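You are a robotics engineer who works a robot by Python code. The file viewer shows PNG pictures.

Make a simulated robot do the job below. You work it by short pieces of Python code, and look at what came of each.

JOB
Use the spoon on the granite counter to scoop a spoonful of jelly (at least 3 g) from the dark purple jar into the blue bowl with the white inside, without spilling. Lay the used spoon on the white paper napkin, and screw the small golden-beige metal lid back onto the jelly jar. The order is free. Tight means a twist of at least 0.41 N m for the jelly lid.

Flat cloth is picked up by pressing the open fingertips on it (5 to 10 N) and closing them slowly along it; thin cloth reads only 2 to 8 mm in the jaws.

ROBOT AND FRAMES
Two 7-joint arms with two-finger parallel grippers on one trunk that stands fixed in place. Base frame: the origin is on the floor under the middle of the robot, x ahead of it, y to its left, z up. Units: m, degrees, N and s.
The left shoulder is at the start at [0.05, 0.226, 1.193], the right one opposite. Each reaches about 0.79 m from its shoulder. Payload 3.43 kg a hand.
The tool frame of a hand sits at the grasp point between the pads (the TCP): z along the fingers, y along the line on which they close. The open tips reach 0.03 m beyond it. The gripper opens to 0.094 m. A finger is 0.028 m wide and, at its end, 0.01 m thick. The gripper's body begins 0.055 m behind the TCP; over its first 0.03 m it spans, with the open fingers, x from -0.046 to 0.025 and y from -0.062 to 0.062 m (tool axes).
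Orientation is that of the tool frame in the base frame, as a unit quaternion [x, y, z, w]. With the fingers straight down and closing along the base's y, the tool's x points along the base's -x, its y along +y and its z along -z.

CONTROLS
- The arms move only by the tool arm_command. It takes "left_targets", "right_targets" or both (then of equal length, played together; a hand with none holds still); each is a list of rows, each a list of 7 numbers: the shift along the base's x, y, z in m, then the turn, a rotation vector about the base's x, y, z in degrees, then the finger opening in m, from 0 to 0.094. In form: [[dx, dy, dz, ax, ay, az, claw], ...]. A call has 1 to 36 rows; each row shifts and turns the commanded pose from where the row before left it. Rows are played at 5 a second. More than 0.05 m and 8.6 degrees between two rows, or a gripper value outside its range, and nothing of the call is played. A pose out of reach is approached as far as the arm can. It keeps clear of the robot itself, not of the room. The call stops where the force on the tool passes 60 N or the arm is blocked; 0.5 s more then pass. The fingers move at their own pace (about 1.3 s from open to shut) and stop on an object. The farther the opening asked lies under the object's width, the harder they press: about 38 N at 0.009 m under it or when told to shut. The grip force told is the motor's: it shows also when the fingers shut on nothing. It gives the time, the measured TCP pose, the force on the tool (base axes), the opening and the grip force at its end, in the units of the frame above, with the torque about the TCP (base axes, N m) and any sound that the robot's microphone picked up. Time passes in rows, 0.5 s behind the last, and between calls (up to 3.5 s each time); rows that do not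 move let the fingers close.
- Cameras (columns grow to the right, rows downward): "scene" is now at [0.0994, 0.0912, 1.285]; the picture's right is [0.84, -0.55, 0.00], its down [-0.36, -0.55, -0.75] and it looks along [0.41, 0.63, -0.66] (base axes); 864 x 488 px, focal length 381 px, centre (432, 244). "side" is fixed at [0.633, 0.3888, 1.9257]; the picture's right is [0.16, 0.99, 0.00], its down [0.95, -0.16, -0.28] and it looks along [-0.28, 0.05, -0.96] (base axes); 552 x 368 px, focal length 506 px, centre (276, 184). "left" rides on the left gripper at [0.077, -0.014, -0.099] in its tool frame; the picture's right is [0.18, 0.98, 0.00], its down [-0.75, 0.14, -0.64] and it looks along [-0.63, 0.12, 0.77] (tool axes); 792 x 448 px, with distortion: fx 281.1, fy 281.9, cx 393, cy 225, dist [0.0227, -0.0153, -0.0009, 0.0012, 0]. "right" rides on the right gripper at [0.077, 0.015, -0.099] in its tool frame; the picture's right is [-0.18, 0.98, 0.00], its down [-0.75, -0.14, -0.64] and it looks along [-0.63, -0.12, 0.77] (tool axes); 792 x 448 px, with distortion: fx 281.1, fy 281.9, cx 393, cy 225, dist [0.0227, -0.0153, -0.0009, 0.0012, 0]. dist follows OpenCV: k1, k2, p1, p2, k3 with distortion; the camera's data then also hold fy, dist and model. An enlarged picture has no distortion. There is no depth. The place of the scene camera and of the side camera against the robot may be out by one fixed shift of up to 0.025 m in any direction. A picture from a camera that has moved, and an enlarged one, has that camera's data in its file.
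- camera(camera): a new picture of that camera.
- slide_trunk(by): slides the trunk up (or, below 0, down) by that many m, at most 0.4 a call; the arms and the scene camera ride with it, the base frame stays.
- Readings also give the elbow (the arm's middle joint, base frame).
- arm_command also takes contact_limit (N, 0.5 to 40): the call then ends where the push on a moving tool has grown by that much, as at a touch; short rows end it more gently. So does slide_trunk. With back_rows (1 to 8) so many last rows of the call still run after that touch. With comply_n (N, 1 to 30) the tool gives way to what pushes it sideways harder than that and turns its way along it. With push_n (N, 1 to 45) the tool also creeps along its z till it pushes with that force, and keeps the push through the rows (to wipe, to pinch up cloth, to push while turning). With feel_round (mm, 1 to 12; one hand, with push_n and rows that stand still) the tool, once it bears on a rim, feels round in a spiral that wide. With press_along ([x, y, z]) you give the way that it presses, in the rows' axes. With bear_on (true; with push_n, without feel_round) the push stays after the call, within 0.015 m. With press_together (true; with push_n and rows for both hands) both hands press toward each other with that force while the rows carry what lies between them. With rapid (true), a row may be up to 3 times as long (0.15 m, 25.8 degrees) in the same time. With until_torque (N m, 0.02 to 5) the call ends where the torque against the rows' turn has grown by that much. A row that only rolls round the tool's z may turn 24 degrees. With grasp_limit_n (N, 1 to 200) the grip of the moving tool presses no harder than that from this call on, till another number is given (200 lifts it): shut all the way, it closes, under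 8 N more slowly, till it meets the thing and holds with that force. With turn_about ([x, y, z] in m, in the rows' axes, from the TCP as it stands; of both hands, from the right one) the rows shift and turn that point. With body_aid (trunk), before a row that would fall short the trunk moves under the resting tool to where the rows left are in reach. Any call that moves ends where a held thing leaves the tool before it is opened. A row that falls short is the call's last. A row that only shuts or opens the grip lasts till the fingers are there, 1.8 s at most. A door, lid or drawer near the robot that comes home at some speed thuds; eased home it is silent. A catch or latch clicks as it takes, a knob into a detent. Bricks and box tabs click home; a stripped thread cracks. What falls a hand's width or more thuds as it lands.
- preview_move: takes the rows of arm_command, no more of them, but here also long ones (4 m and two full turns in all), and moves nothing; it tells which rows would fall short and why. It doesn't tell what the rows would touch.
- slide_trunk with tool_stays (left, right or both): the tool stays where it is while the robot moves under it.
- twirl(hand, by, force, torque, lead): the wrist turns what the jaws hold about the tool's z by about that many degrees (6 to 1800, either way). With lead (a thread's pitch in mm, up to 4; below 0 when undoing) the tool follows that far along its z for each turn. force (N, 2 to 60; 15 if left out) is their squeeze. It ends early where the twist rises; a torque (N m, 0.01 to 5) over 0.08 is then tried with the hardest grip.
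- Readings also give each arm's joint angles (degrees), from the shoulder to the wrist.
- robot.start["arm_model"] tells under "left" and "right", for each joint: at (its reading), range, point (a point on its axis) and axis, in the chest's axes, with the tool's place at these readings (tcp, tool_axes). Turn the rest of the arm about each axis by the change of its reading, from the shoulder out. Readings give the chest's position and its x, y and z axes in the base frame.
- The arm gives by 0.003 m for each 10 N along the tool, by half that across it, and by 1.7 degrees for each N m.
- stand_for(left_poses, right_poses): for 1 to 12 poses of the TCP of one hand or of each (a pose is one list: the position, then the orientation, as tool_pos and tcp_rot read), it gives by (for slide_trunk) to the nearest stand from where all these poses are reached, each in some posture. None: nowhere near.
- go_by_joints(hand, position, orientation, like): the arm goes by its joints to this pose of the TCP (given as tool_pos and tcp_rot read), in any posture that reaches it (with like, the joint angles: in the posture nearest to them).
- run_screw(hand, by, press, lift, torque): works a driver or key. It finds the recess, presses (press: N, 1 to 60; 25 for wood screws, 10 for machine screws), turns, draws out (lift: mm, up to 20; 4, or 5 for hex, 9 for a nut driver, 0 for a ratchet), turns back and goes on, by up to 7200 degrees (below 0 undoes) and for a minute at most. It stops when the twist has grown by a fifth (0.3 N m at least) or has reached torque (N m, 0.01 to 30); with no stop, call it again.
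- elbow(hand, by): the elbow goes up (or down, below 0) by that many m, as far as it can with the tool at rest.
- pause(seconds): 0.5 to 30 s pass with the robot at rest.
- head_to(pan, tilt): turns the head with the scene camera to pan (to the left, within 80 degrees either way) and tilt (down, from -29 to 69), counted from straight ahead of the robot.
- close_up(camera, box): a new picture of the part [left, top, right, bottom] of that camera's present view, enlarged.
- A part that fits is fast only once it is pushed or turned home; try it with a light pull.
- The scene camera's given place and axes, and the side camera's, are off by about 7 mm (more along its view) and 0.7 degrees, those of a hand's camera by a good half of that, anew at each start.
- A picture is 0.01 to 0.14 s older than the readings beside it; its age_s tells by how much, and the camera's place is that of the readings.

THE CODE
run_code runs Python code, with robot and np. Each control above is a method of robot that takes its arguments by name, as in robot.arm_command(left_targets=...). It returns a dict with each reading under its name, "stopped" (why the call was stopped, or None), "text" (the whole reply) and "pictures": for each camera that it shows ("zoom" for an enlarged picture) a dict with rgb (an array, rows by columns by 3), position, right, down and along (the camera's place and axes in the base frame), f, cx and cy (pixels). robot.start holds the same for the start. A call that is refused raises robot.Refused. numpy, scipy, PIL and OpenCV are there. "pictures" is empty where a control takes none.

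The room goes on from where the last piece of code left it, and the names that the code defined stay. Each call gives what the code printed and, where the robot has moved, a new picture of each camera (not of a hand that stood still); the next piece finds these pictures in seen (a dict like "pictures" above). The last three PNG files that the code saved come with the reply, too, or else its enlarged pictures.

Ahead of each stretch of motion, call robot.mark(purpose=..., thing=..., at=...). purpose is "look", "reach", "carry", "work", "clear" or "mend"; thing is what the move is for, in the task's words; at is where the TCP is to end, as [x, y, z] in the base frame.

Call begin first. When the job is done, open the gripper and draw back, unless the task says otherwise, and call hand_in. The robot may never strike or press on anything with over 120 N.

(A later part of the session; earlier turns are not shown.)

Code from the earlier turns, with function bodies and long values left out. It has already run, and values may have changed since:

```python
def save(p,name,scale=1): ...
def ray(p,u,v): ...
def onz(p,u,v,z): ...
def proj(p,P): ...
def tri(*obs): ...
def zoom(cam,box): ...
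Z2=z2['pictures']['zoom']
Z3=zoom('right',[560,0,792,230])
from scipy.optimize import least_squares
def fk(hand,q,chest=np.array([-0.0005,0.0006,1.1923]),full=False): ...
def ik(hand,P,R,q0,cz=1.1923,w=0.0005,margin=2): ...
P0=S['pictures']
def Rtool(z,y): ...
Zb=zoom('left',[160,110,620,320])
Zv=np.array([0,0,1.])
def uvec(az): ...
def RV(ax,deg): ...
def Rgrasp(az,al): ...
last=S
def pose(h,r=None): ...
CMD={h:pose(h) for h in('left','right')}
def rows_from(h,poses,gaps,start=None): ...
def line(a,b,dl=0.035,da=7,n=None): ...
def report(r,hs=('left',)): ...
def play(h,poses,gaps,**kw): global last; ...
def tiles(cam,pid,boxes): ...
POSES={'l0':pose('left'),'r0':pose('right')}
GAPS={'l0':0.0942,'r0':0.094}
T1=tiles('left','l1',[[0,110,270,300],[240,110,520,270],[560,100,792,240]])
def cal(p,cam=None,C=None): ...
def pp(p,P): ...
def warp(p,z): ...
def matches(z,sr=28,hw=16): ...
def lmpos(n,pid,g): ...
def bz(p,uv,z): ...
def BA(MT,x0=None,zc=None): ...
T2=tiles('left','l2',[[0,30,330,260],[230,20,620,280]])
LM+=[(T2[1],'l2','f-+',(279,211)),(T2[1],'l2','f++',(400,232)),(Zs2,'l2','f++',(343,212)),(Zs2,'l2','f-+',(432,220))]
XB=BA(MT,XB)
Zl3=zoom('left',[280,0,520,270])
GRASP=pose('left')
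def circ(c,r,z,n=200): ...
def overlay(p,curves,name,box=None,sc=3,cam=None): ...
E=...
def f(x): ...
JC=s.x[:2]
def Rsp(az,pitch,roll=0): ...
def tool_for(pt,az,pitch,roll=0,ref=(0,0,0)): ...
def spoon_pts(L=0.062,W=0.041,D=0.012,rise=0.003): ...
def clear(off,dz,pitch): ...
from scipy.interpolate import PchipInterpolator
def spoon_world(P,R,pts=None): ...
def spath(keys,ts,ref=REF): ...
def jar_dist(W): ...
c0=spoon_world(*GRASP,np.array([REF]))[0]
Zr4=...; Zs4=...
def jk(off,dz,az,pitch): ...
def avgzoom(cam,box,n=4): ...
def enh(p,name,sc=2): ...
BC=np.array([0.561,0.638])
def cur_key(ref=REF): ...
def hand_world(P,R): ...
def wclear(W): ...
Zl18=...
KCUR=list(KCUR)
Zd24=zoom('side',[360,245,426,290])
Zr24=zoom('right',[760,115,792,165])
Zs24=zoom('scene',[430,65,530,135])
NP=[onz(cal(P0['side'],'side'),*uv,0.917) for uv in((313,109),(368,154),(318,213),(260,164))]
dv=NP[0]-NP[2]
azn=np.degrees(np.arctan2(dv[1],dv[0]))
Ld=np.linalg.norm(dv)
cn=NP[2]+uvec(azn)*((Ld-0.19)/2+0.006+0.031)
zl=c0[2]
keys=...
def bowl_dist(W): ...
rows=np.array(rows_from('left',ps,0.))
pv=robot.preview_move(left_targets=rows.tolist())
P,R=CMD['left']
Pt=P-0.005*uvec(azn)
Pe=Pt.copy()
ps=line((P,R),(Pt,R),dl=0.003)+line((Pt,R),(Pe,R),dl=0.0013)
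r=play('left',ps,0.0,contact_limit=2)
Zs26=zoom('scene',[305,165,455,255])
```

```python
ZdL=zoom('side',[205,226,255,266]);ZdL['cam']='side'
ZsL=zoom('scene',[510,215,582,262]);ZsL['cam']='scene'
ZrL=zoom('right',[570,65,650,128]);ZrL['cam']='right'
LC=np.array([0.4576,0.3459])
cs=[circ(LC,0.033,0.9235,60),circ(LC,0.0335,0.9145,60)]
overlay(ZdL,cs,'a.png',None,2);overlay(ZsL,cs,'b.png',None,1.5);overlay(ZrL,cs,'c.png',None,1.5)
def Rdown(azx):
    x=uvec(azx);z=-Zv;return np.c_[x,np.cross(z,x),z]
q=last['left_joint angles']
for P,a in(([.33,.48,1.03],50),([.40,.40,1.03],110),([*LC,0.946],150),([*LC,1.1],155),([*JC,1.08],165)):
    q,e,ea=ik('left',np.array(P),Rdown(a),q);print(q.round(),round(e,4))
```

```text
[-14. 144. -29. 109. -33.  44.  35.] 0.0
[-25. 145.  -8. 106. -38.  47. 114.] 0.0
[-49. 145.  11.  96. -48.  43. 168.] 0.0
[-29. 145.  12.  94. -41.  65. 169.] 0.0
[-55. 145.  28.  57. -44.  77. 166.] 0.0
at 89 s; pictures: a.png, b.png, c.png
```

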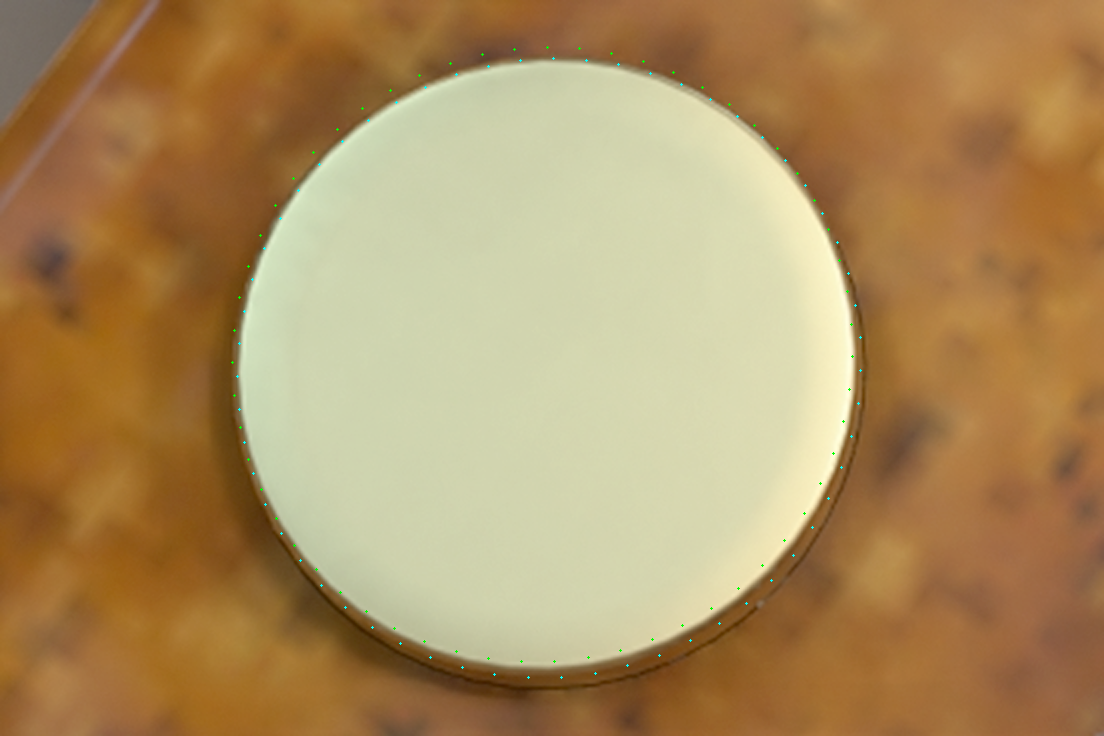

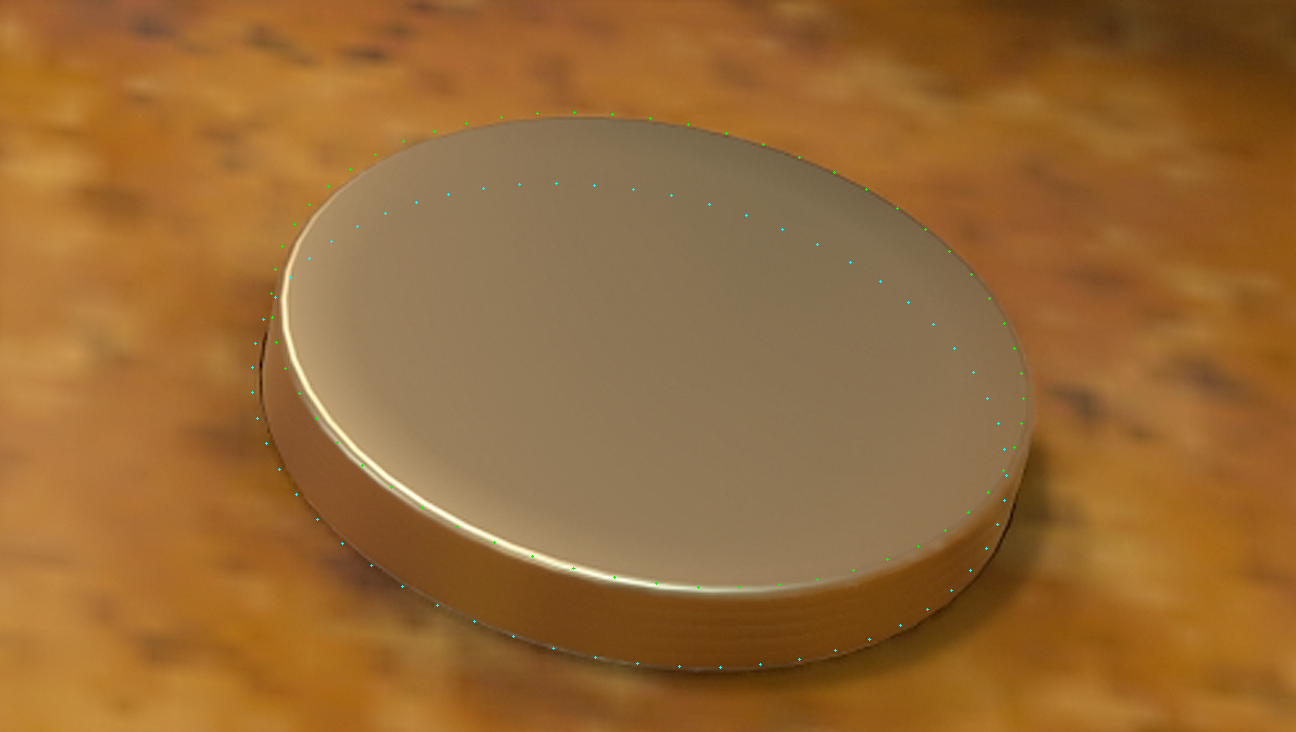

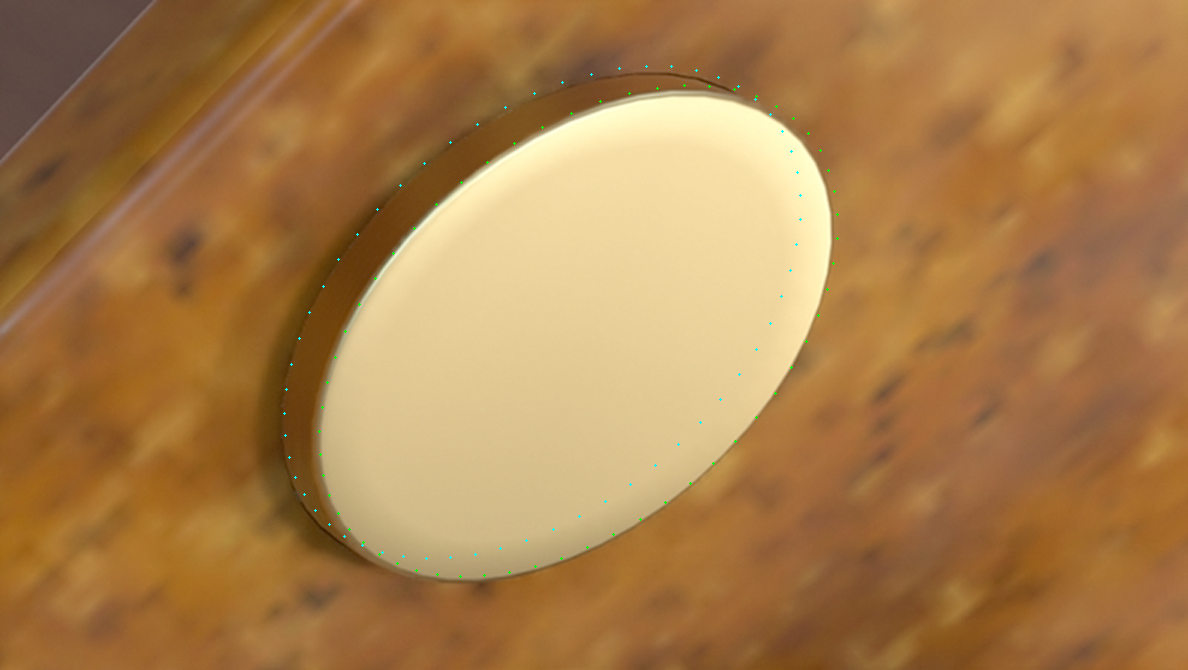

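```python
LC=np.array([0.4585,0.346])
def hpath(keys,ts):
    I=PchipInterpolator(ts,np.array(keys,float),axis=0);K=I(np.arange(1,ts[-1]+1))
    return [(k[:3],Rgrasp(k[3]+180,k[4])) for k in K],K[:,5]
P,R=CMD['left']
rel=[(P+[0,0,0.0006],R),(P+[0,0,0.0006],R),(P+[0,0,0.006],R),(P+[0,0,0.02],R),(P+[0,0,0.04],R)];gr=[0.0,0.026,0.026,0.026,0.026]
keys=[[*(P+[0,0,0.04]),azn-180,20,0.026],[0.305,0.515,1.02,30,14,0.04],[0.39,0.41,1.025,95,5,0.07],[LC[0]-.004,LC[1]+.001,0.995,138,0,0.084],[*LC,0.972,140,0,0.084]]
ps,gs=hpath(keys,[0,6,15,22,24])
rows=np.array(rows_from('left',rel+ps,gr+list(gs)));print(np.linalg.norm(rows[:,3:6],axis=1).max(),[round(float(jar_dist(hand_world(*p))),3) for p in ps])
pv=robot.preview_move(left_targets=rows.tolist());print(pv['text'])
if 'every row' in pv['text']:
    robot.mark(purpose='clear',thing='spoon',at=rel[-1][0].tolist())
    r=play('left',rel,gr)
    if not r['stopped']:
        robot.mark(purpose='reach',thing='jelly jar lid',at=[*LC.tolist(),0.946])
        r=play('left',ps,gs)
        Zl27=zoom('left',[250,100,550,280]);Zl27['cam']='left'
        overlay(Zl27,[circ(LC,0.033,0.9235,60),circ(LC,0.0335,0.9145,60)],'a.png',None,1.5)
```

```text
7.691715370507899 [0.213, 0.209, 0.206, 0.204, 0.198, 0.185, 0.171, 0.157, 0.143, 0.13, 0.118, 0.106, 0.096, 0.087, 0.074, 0.061, 0.048, 0.037, 0.027, 0.02, 0.014, 0.012, 0.009, 0.008]
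every row is in reach
t 90.9 stopped None chest [-0.0002, 0.0004, 1.1931]
left [0.2713 0.5549 0.9901] err mm [-0.9  1.9  0.6] deg [ 0.1257  0.0293 -0.2145] 
 F [0.4, 1.2, -0.6] T [0.05, -0.02, 0.0] gap 0.0257 0.2 q [37.2, 123.6, -68.4, 110.8, -60.4, 40.1, -28.4] elb [-0.0356, 0.4876, 1.3193]
left joints allow a turn about the tool's z of : [150.0, -280.0]
t 96.0 stopped None chest [-0.0007, 0.001, 1.1925]
left [0.4578 0.347  0.9714] err mm [-0.7  1.  -0.6] deg [ 0.1077 -0.0392 -0.2403] 
 F [-0.4, 0.7, 0.3] T [-0.03, 0.03, 0.05] gap 0.0838 0.1 q [-45.9, 141.7, 13.5, 97.2, -51.6, 48.6, 160.2] elb [0.237, 0.4097, 1.3452]
left joints allow a turn about the tool's z of : [340.0, -10.0]
at 96 s; pictures: scene, left, side, a.png
```

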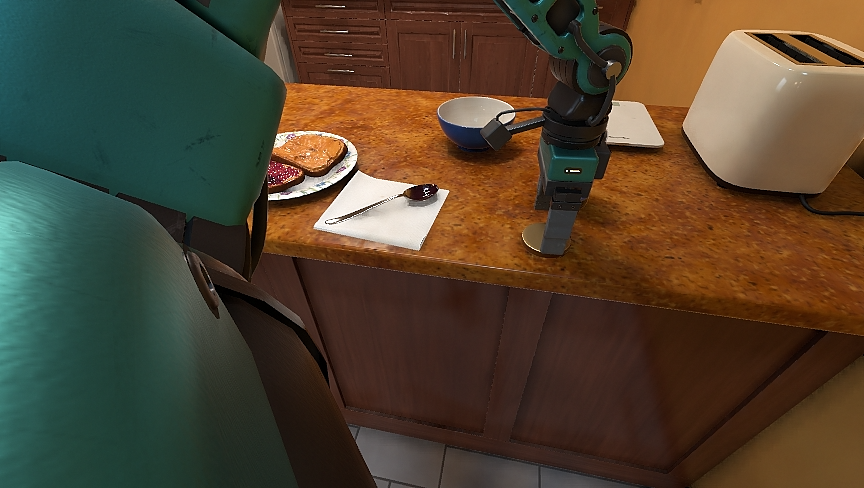

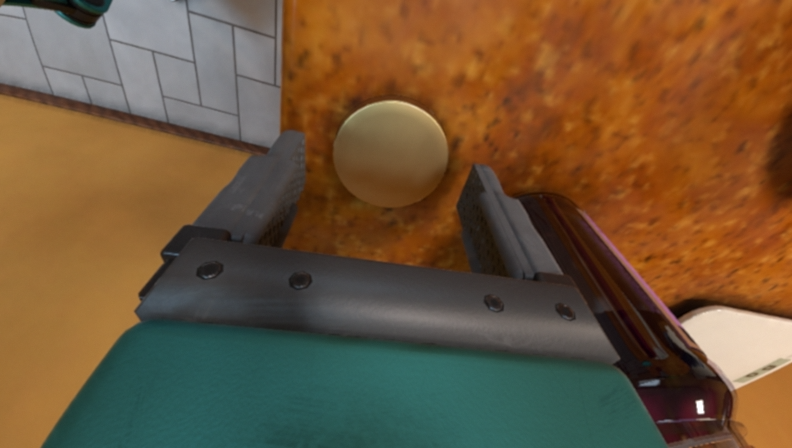

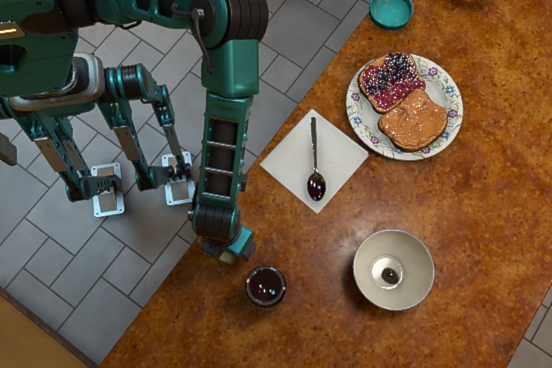

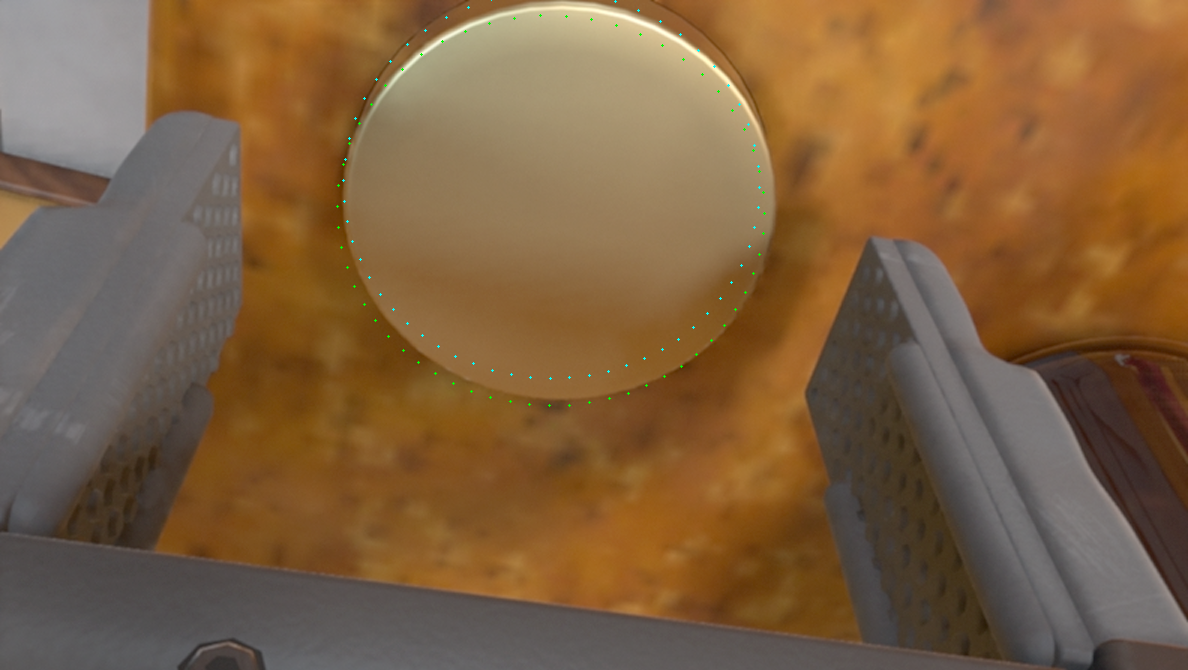

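```python
POSES['l3']=pose('left');GAPS['l3']=last['left_finger_gap']
T3=tiles('left','l3',[[270,0,700,240]])
LM+=[(Zl27,'l3','f-+',(240/1.5,124/1.5)),(Zl27,'l3','f++',(870/1.5,237/1.5)),(Zl27,'l3','f+-',(805/1.5,394/1.5))]
MT=matches(XB[24],sr=6);XB=BA(MT,XB,zc=0.9144)
def fj(x): return np.concatenate([np.linalg.norm(bz(cal(p),uv,x[2])[:,:2]-x[:2],axis=1)-x[3+k] for p,uv,k in E])*1000
E+=[(Zl18,np.array([(270,235),(300,340),(400,440),(560,480),(720,440),(815,340),(832,260),(790,150),(680,68),(540,40),(400,62),(305,130)])/1.5,0)]
s=least_squares(fj,[.556,.402,1.055,.0275,.0305],loss='soft_l1',f_scale=.5);print(s.x,s.fun.round(1))
JC2=s.x[:2];JZ2=s.x[2]
EL=[(Zl27,np.array([(343,205),(775,205),(560,400),(400,325),(720,332),(560,4)])/1.5),(ZdL,np.array([(236,370),(858,355),(552,57),(545,670)])/2),(ZrL,np.array([(470,582),(833,230),(690,90),(318,450),(690,485)])/1.5),(ZsL,np.array([(590,117),(1033,400),(280,305),(700,594),(900,210)])/1.5)]
for p,uv in EL:
    Q=bz(cal(p),uv,0.9232)[:,:2];s=least_squares(lambda x:np.linalg.norm(Q-x[:2],axis=1)-x[2],[*LC,.033]);print(p['cam'],s.x)
```

```text
scene [ 5.3351  6.3228 10.042 ] [ 0.0362 -0.4512  0.6063]
side [12.3047  1.0766 15.6797] [-0.2678  0.5713 -0.0666]
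left [1.5944 3.7975 0.2015] [-0.0306  0.4845 -0.2866]
right [5.1228 2.6464 5.9471] [-0.1348 -0.1307 -0.1217]
z 0.914448142964322 [ 0.0244 -0.064   0.0391  0.0215  0.0134  0.0302  0.0009] med 0.07039610384562689 0.2761673079749727 lm 1.5346200418637277 3136
[0.5588 0.4044 1.0571 0.027  0.0302] [ 1.1  1.7  0.2 -0.  -0.2  0.2 -1.   0.  -0.   0.6 -0.1 -0.5  0.2  1.2  0.2 -0.2  0.5  0.7 -0.9 -0.8 -0.4  0.   0.5  0.8 -0.4 -0.1 -0.8 -0.2  0.6  0.2 -0.5
 -0.3 -1.2 -1.9 -1.5 -0.7 -0.   0.2  0.2  0.7  0.9]
left [0.4595 0.3471 0.0332]
side [0.4596 0.3479 0.033 ]
right [0.4599 0.348  0.033 ]
scene [0.4598 0.3472 0.0331]
at 96 s; pictures: 191_zoom.png
```

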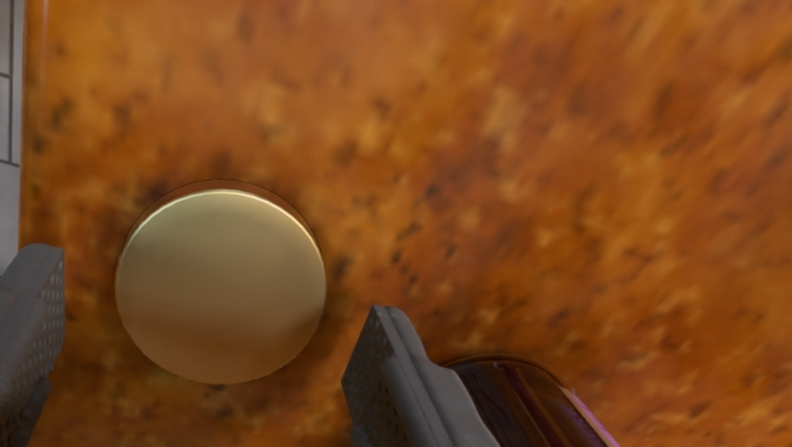

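```python
LC=np.array([0.4597,0.3474]);JC=JC2;JZ=JZ2
P,R=CMD['left'];err=pose('left')[0]-P
Pt=np.array([*LC,0.9456])-err
ps=line((P,R),(Pt+[0,0,0.004],R),dl=0.005)+line((Pt+[0,0,0.004],R),(Pt,R),dl=0.0015)
r=play('left',ps,0.080,contact_limit=3)
if r['stopped']:CMD['left']=(pose('left')[0],R)
Pm=pose('left')[0];print(Pm-[*LC,0.9456])
if Pm[2]<0.947 and np.linalg.norm(Pm[:2]-LC)<0.002:
    r=play('left',[CMD['left']]*2,0.0)
Zl28=zoom('left',[250,100,550,280]);Zl28['cam']='left'
Zs28=zoom('scene',[510,215,582,272]);Zs28['cam']='scene'
overlay(Zl28,[circ(pose('left')[0],0.0332,0.9232,60)],'a.png',None,1.5);overlay(Zs28,[circ(pose('left')[0],0.0332,0.9232,60)],'b.png',None,1.3)
```

```text
t 98.0 stopped None chest [-0.0008, 0.0009, 1.1925]
left [0.4599 0.347  0.9462] err mm [-0.5  0.6  0. ] deg [ 0.1077 -0.0392 -0.2403] 
 F [0.4, 0.6, 0.9] T [-0.03, -0.02, 0.0] gap 0.0798 0.1 q [-50.2, 142.3, 13.7, 95.6, -52.0, 45.6, 160.0] elb [0.2484, 0.4079, 1.3346]
left joints allow a turn about the tool's z of : [340.0, -10.0]
[ 0.0002 -0.0004  0.0006]
t 99.2 stopped None chest [-0.0008, 0.0009, 1.1925]
left [0.4601 0.347  0.9462] err mm [-0.3  0.6  0. ] deg [ 0.1762 -0.1861 -0.2403] 
 F [0.2, -0.4, -0.5] T [-0.01, 0.02, 0.04] gap 0.0662 37.4 q [-50.2, 142.3, 13.7, 95.5, -52.0, 45.6, 160.0] elb [0.2489, 0.4069, 1.3384]
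left_mean force : [-0.02, 0.03, 0.13]
right_mean force : [-0.15, -0.15, 0.01]
left joints allow a turn about the tool's z of : [340.0, -10.0]
at 99 s; pictures: scene, left, side, a.png, b.png
```

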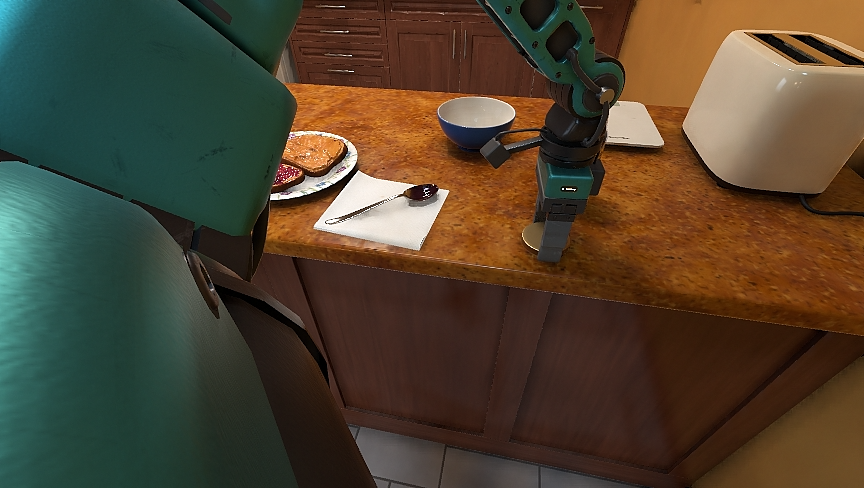

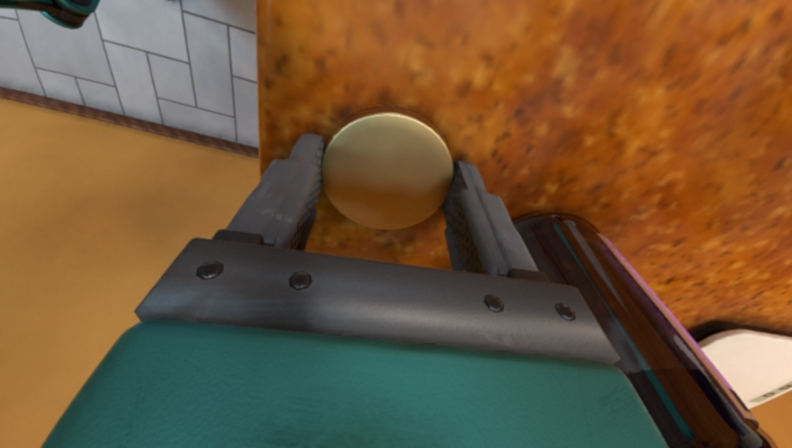

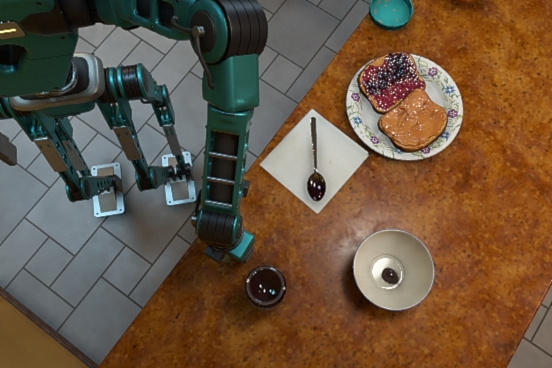

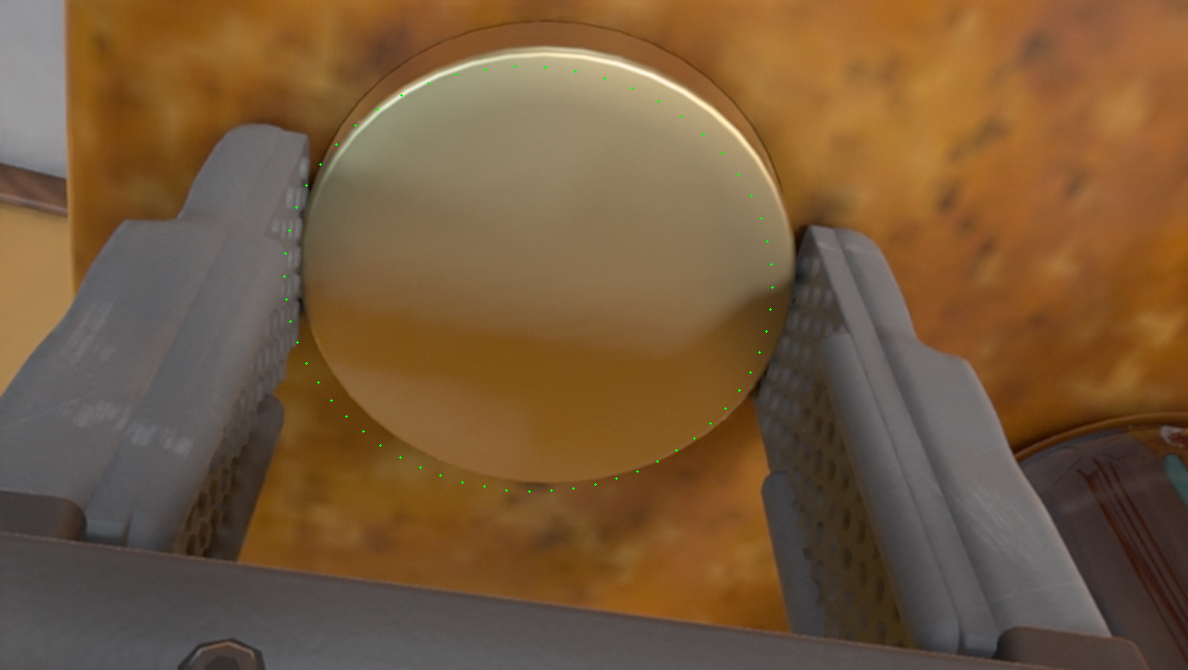

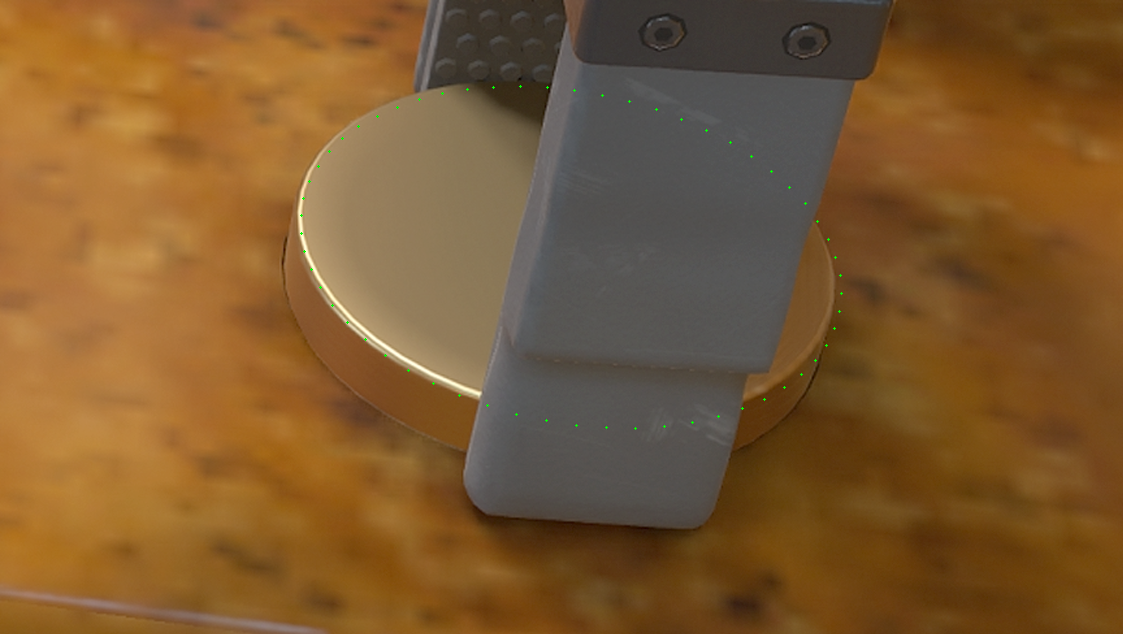

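```python
LG=pose('left')
Q=bz(cal(Zl28),np.array([(303,260),(795,262),(545,483),(380,405),(720,428),(545,48)])/1.5,0.9232)[:,:2];s=least_squares(lambda x:np.linalg.norm(Q-x[:2],axis=1)-x[2],[*LC,.033]);print(s.x,LG[1].T@(np.r_[s.x[:2],0.9232]-LG[0]))
P,R=CMD['left']
keys=[[*P,140,0,0],[P[0],P[1],1.03,141,0,0],[P[0]+.012,P[1]+.007,1.1,146,0,0],[0.52,0.382,1.118,155,0,0],[JC[0]+.0005,JC[1]-.001,1.098,160,0,0]]
ps,gs=hpath(keys,[0,4,7,10,14])
pv=robot.preview_move(left_targets=rows_from('left',ps,0.0)+[[0,0,-0.0009,0,0,-20,0]]*16);print(pv['text'])
print([round(float(jar_dist(np.r_[circ(p[0],0.046,p[0][2]-0.032,36)])),3) for p in ps])
robot.mark(purpose='carry',thing='jelly jar lid',at=[*JC.tolist(),1.084])
r=play('left',ps,0.0)
def lidviews():
    a=zoom('left',[250,70,550,260]);a['cam']='left'
    b=zoom('scene',[540,85,635,145]);b['cam']='scene'
    c=zoom('right',[645,155,765,230]);c['cam']='right'
    return a,b,c
Zl29,Zs29,Zr29=lidviews()
Pm=pose('left')[0];cs=[circ(Pm,0.0333,Pm[2]-0.0318,60),circ(Pm,0.0332,Pm[2]-0.023,60),circ(JC,0.0302,JZ,60)]
overlay(Zl29,cs,'a.png',None,1.5);overlay(Zs29,cs,'b.png',None,1.5);overlay(Zr29,cs,'c.png',None,1.5)
```

```text
[0.46   0.3511 0.0331] [0.0027 0.003  0.023 ]
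every row is in reach
[0.031, 0.031, 0.031, 0.031, 0.029, 0.024, 0.02, 0.02, 0.026, 0.029, 0.028, 0.025, 0.018, 0.012]
t 101.0 stopped stopped in row 7 (left hand): the held thing left the tool; the commanded pose is now the measured one chest [-0.0007, 0.001, 1.1925]
left [0.4666 0.3506 1.0872] err mm [-92.7475 -52.7932 -10.8   ] deg [ -0.3595  -0.0533 -15.7468] 
 F [0.5, -0.2, -0.4] T [-0.01, -0.03, -0.02] gap 0.0243 0.0 q [-34.3, 139.4, 18.9, 92.0, -48.0, 67.6, 160.9] elb [0.1961, 0.4207, 1.3766]
left joints allow a turn about the tool's z of : [340.0, -10.0]
stopped in row 7 (left hand) : the held thing left the tool; the commanded pose is now the measured one
at 101 s; pictures: scene, left, side, a.png, b.png, c.png
```

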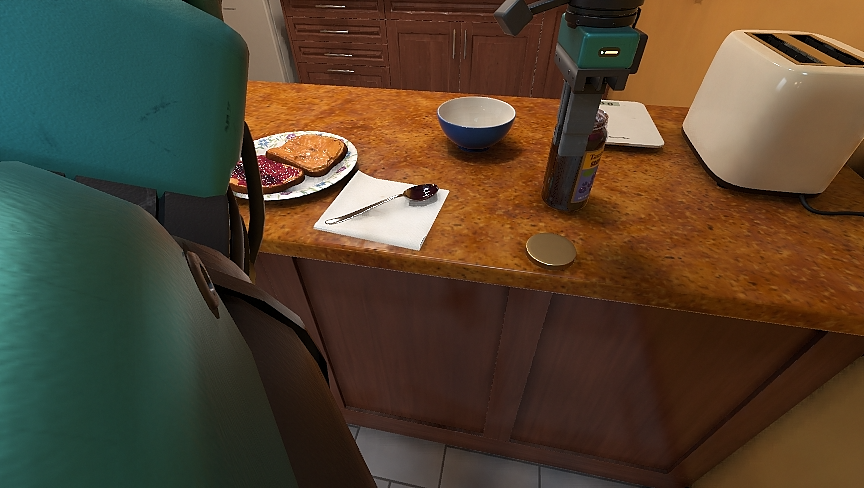

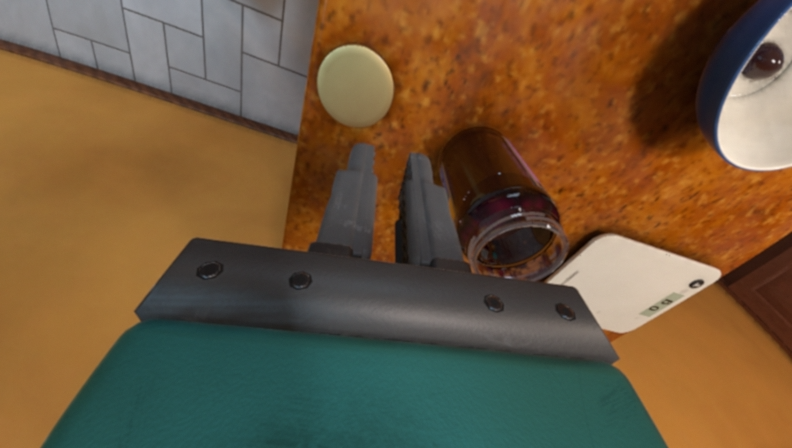

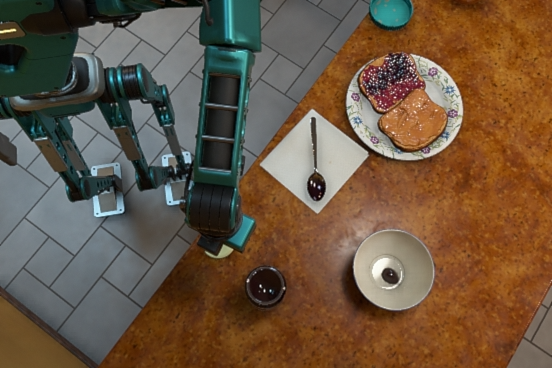

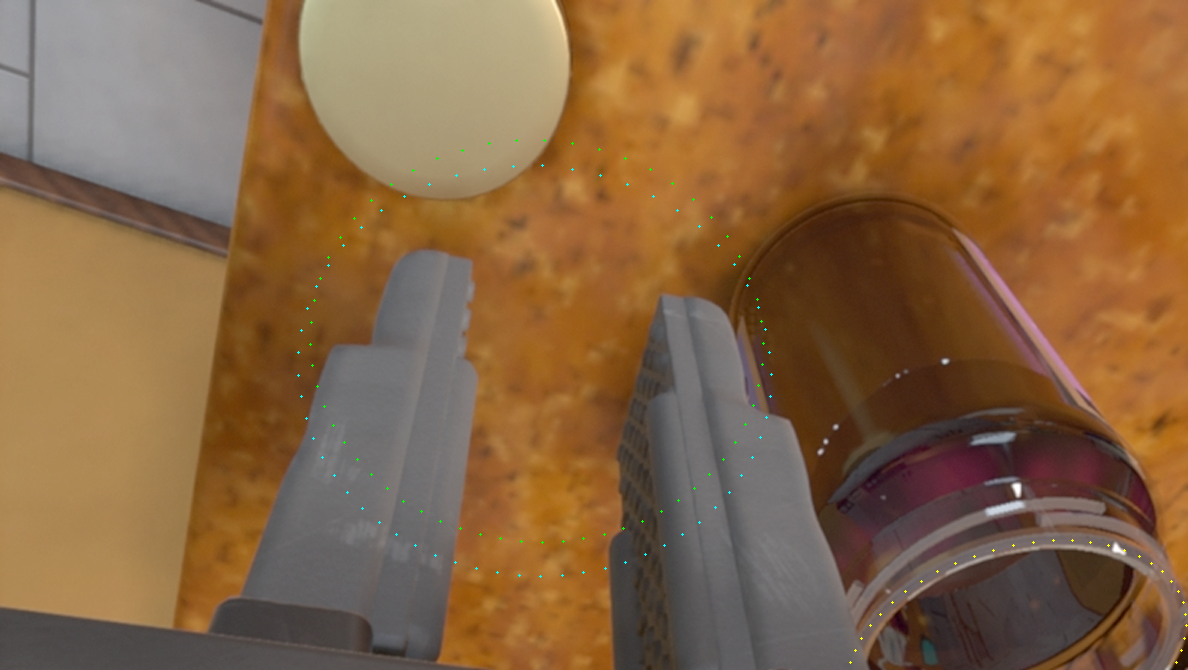

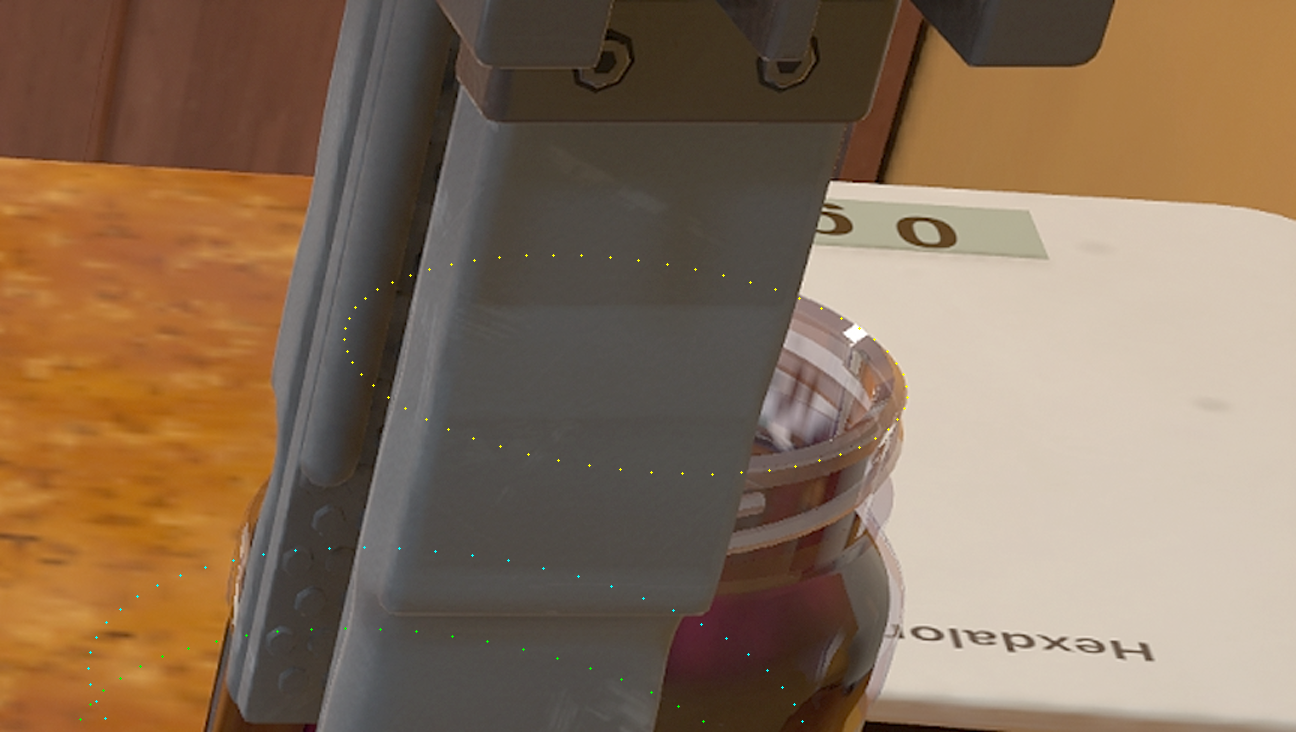

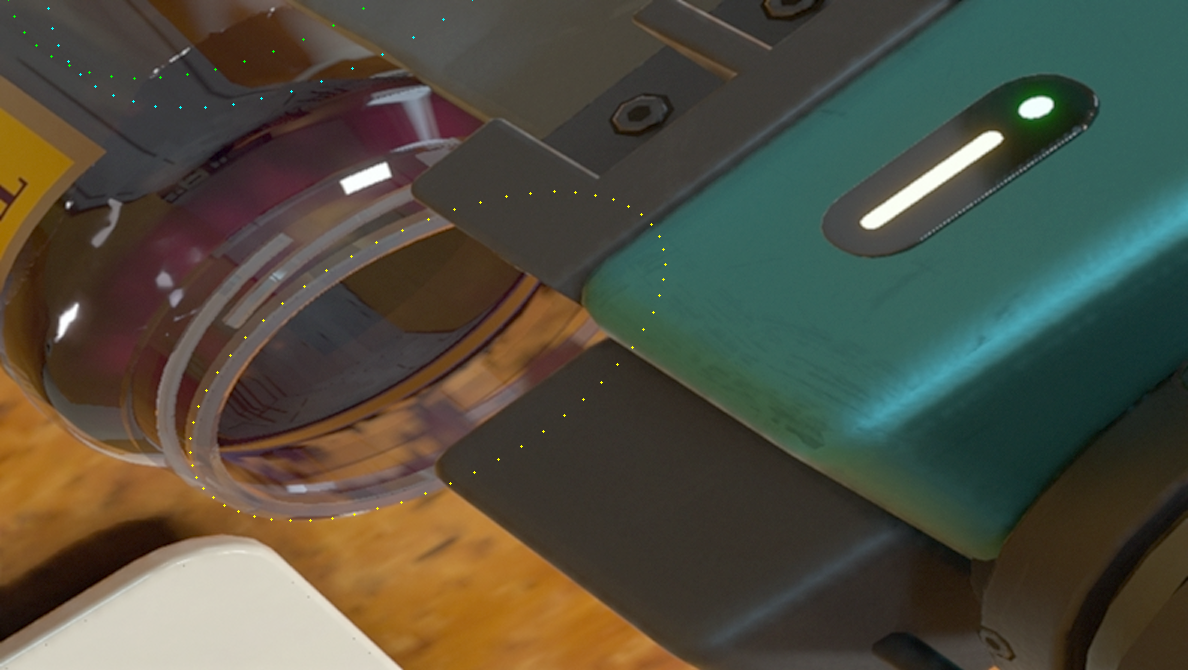

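```python
print(last['text'])
CMD['left']=pose('left')
def tool_ray_x(p,pid_pose,uv,x=0.0134):
    o,d=ray(cal(p),*uv);P,R=pid_pose;o=R.T@(o-P);d=R.T@d;return o+d*(x-o[0])/d[0]
for nm,p,ps_,uvs in(('open',Zl27,POSES['l3'],[(240,124),(870,237),(100,205),(990,355)]),('grip',Zl28,LG,[(307,135),(808,227),(178,218),(917,342)]),('now',Zl29,pose('left'),[(472,261),(662,296),(372,345),(751,405)])):
    print(nm,[tool_ray_x(p,ps_,np.array(uv)/1.5) for uv in uvs])
Zl30=zoom('left',[280,30,440,140]);Zl30['cam']='left'
Zs30=zoom('scene',[515,225,587,275]);Zs30['cam']='scene'
LC=onz(cal(seen['left'],'left'),356,86,0.9232)[:2];print(LC)
cs=[circ(LC,0.0332,0.9232,60),circ(LC,0.0335,0.9145,60)]
overlay(Zl30,cs,'a.png',None,1.5);overlay(Zs30,cs,'b.png',None,1.5)
```

```text
time_s: 101.0
left_tool_pos: [0.4666, 0.3506, 1.0872]
left_tcp_rot: [0.307, 0.952, -0.003, 0.001]
left_ft_force: [0.5, -0.2, -0.4]
left_ft_torque: [-0.01, -0.03, -0.02]
left_finger_gap: 0.0243
left_finger_force: 0.0
left_joint angles: [-34.3, 139.4, 18.9, 92.0, -48.0, 67.6, 160.9]
left_elbow: [0.1961, 0.4207, 1.3766]
right_tool_pos: [0.3446, 0.0355, 1.2802]
right_tcp_rot: [0.0, 1.0, 0.0, 0.001]
right_ft_force: [0.1, -0.2, -0.7]
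right_ft_torque: [0.02, -0.01, -0.01]
right_finger_gap: 0.094
right_finger_force: 0.0
right_joint angles: [122.4, 5.4, -75.5, 80.6, -59.0, 110.1, -94.9]
right_elbow: [0.3048, -0.2368, 1.3607]
left joints allow a turn about the tool's z of: [340.0, -10.0]
trunk travel left (down, up): [-0.22, 0.047]
chest position: [-0.0007, 0.001, 1.1925]
chest axes: [[1.0, 0.0, -0.0001], [0.0, 1.0, -0.0002], [0.0001, 0.0002, 1.0]]
head pan, tilt: [56.9, 41.5]
stopped in row 7 (left hand): the held thing left the tool; the commanded pose is now the measured one
open [array([ 0.0134, -0.0442,  0.0317]), array([0.0134, 0.0428, 0.0326]), array([ 0.0134, -0.053 ,  0.0049]), array([0.0134, 0.052 , 0.0057])]
grip [array([ 0.0134, -0.0332,  0.0356]), array([0.0134, 0.0378, 0.0362]), array([ 0.0134, -0.0424,  0.0078]), array([0.0134, 0.0472, 0.0091])]
now [array([ 0.0134, -0.0116,  0.0357]), array([0.0134, 0.0162, 0.0357]), array([ 0.0134, -0.0215,  0.0078]), array([0.0134, 0.0258, 0.009 ])]
[0.4453 0.3296]
at 101 s; pictures: a.png, b.png
```

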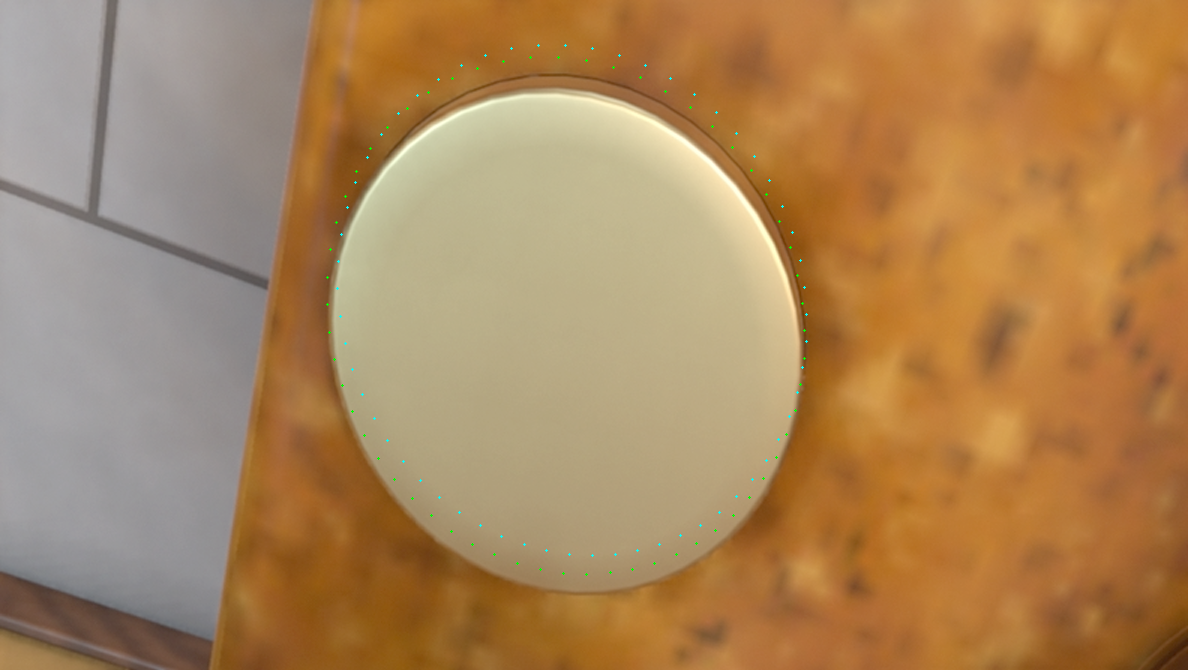

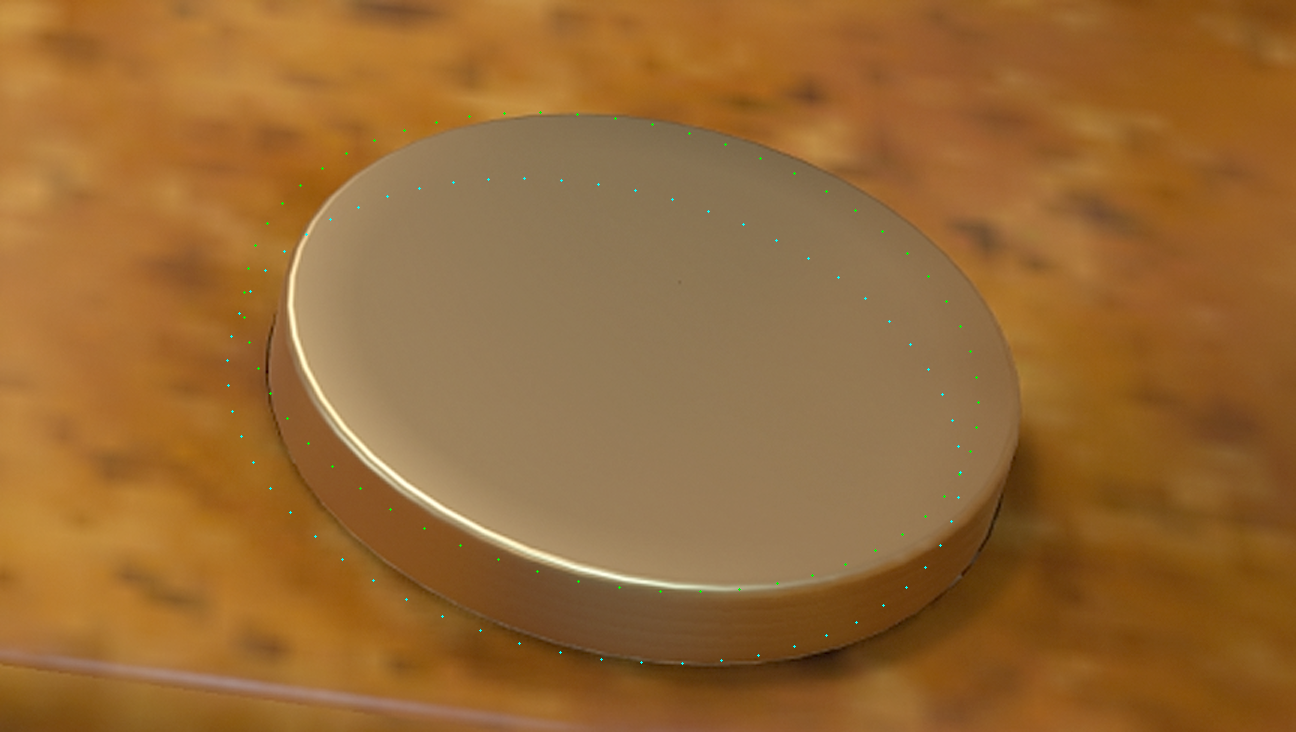

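```python
for nm,p,ps_ in(('l0',Zb,POSES['l0']),('l1',T1[1],POSES['l1']),('l2',T2[1],POSES['l2']),('sp',Zl3,GRASP),('27',Zl27,POSES['l3']),('T3',T3[0],POSES['l3']),('28',Zl28,LG),('29',Zl29,pose('left')),('30',Zl30,pose('left')),('seen',seen['left'],pose('left'))):
    P,R=ps_;print(nm,R.T@(p['position']-P),R.T@p['along'],R.T@p['right'],p['f'],p['cx'],p['cy'])
Zr30=zoom('right',[560,52,640,115]);Zr30['cam']='right'
for p in(Z3,Zr4,ZrL,Zr29,Zr30):print(p['position'],p['along'],p['right'])
for p in(Z2,Zs4,ZsL,Zs28,Zs29,Zs30):print(p['position'],p['along'],p['right'])
Q=bz(cal(Zs30),np.array([(575,114),(1021,405),(286,300),(700,591),(900,217)])/1.5,0.9232)[:,:2];s=least_squares(lambda x:np.linalg.norm(Q-x[:2],axis=1)-x[2],[*LC,.033]);print(s.x)
LC=s.x[:2]
cs=[circ(LC,0.0332,0.9232,60),circ(LC,0.0335,0.9145,60)]
overlay(Zr30,cs,'a.png',None,1.5)
```

```text
l0 [ 0.0763 -0.0132 -0.099 ] [-0.6314  0.1144  0.767 ] [0.1831 0.9831 0.0041] 487.7 402.3 240.4
l1 [ 0.077  -0.0146 -0.1009] [-0.6298  0.1199  0.7674] [ 0.1858  0.9825 -0.0011] 790.4 432.7 320.9
l2 [ 0.0761 -0.0143 -0.0994] [-0.6318  0.1164  0.7664] [0.1827 0.9831 0.0013] 488.2 341.9 351.7
sp [ 0.0752 -0.0136 -0.0996] [-0.6294  0.1175  0.7683] [0.1836 0.9829 0.    ] 470.5 384.6 371.9
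27 [ 0.0775 -0.015  -0.0998] [-0.6313  0.1172  0.7666] [0.1844 0.9829 0.0018] 702.7 379.4 309.9
T3 [ 0.0775 -0.015  -0.0998] [-0.6313  0.1172  0.7666] [0.1844 0.9829 0.0018] 516.5 225.4 416.6
28 [ 0.0789 -0.0118 -0.0996] [-0.6305  0.1168  0.7673] [0.1864 0.9825 0.0038] 702.7 379.4 309.9
29 [ 0.0777 -0.0118 -0.0968] [-0.631   0.1165  0.767 ] [0.1835 0.983  0.0017] 667.1 380.1 364.2
30 [ 0.0779 -0.0122 -0.097 ] [-0.6311  0.1171  0.7669] [0.1838 0.983  0.0011] 1159.7 531.5 794.9
seen [ 0.0779 -0.0124 -0.0969] [-0.6307  0.1165  0.7672] [0.1837 0.983  0.0016] 281.1 393.0 225.0
[0.2657 0.0488 1.3799] [ 0.6309 -0.1167 -0.767 ] [0.184  0.983  0.0019]
[0.2657 0.0487 1.3799] [ 0.6309 -0.1168 -0.7669] [0.1841 0.9829 0.0018]
[0.2657 0.0487 1.3799] [ 0.6309 -0.1166 -0.767 ] [0.184  0.983  0.0019]
[0.2658 0.0488 1.3799] [ 0.6309 -0.1168 -0.767 ] [0.184  0.9829 0.0018]
[0.2656 0.0486 1.38  ] [ 0.631  -0.1166 -0.7669] [0.184  0.9829 0.0021]
[0.0994 0.0912 1.285 ] [ 0.4094  0.6276 -0.6622] [ 0.8375 -0.5464  0.    ]
[0.0994 0.0912 1.2844] [ 0.4095  0.6275 -0.6622] [ 0.8375 -0.5464  0.0001]
[0.0994 0.0911 1.2841] [ 0.4095  0.6276 -0.6621] [ 0.8375 -0.5464  0.    ]
[0.0994 0.0912 1.2845] [ 0.4094  0.6276 -0.6622] [ 0.8375 -0.5464  0.    ]
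[0.0995 0.0913 1.2844] [ 0.4093  0.6275 -0.6624] [ 0.8375 -0.5464  0.    ]
[0.0993 0.0911 1.2845] [ 0.4095  0.6277 -0.662 ] [ 0.8375 -0.5464  0.    ]
[0.4483 0.3272 0.0331]
at 101 s; pictures: a.png
```

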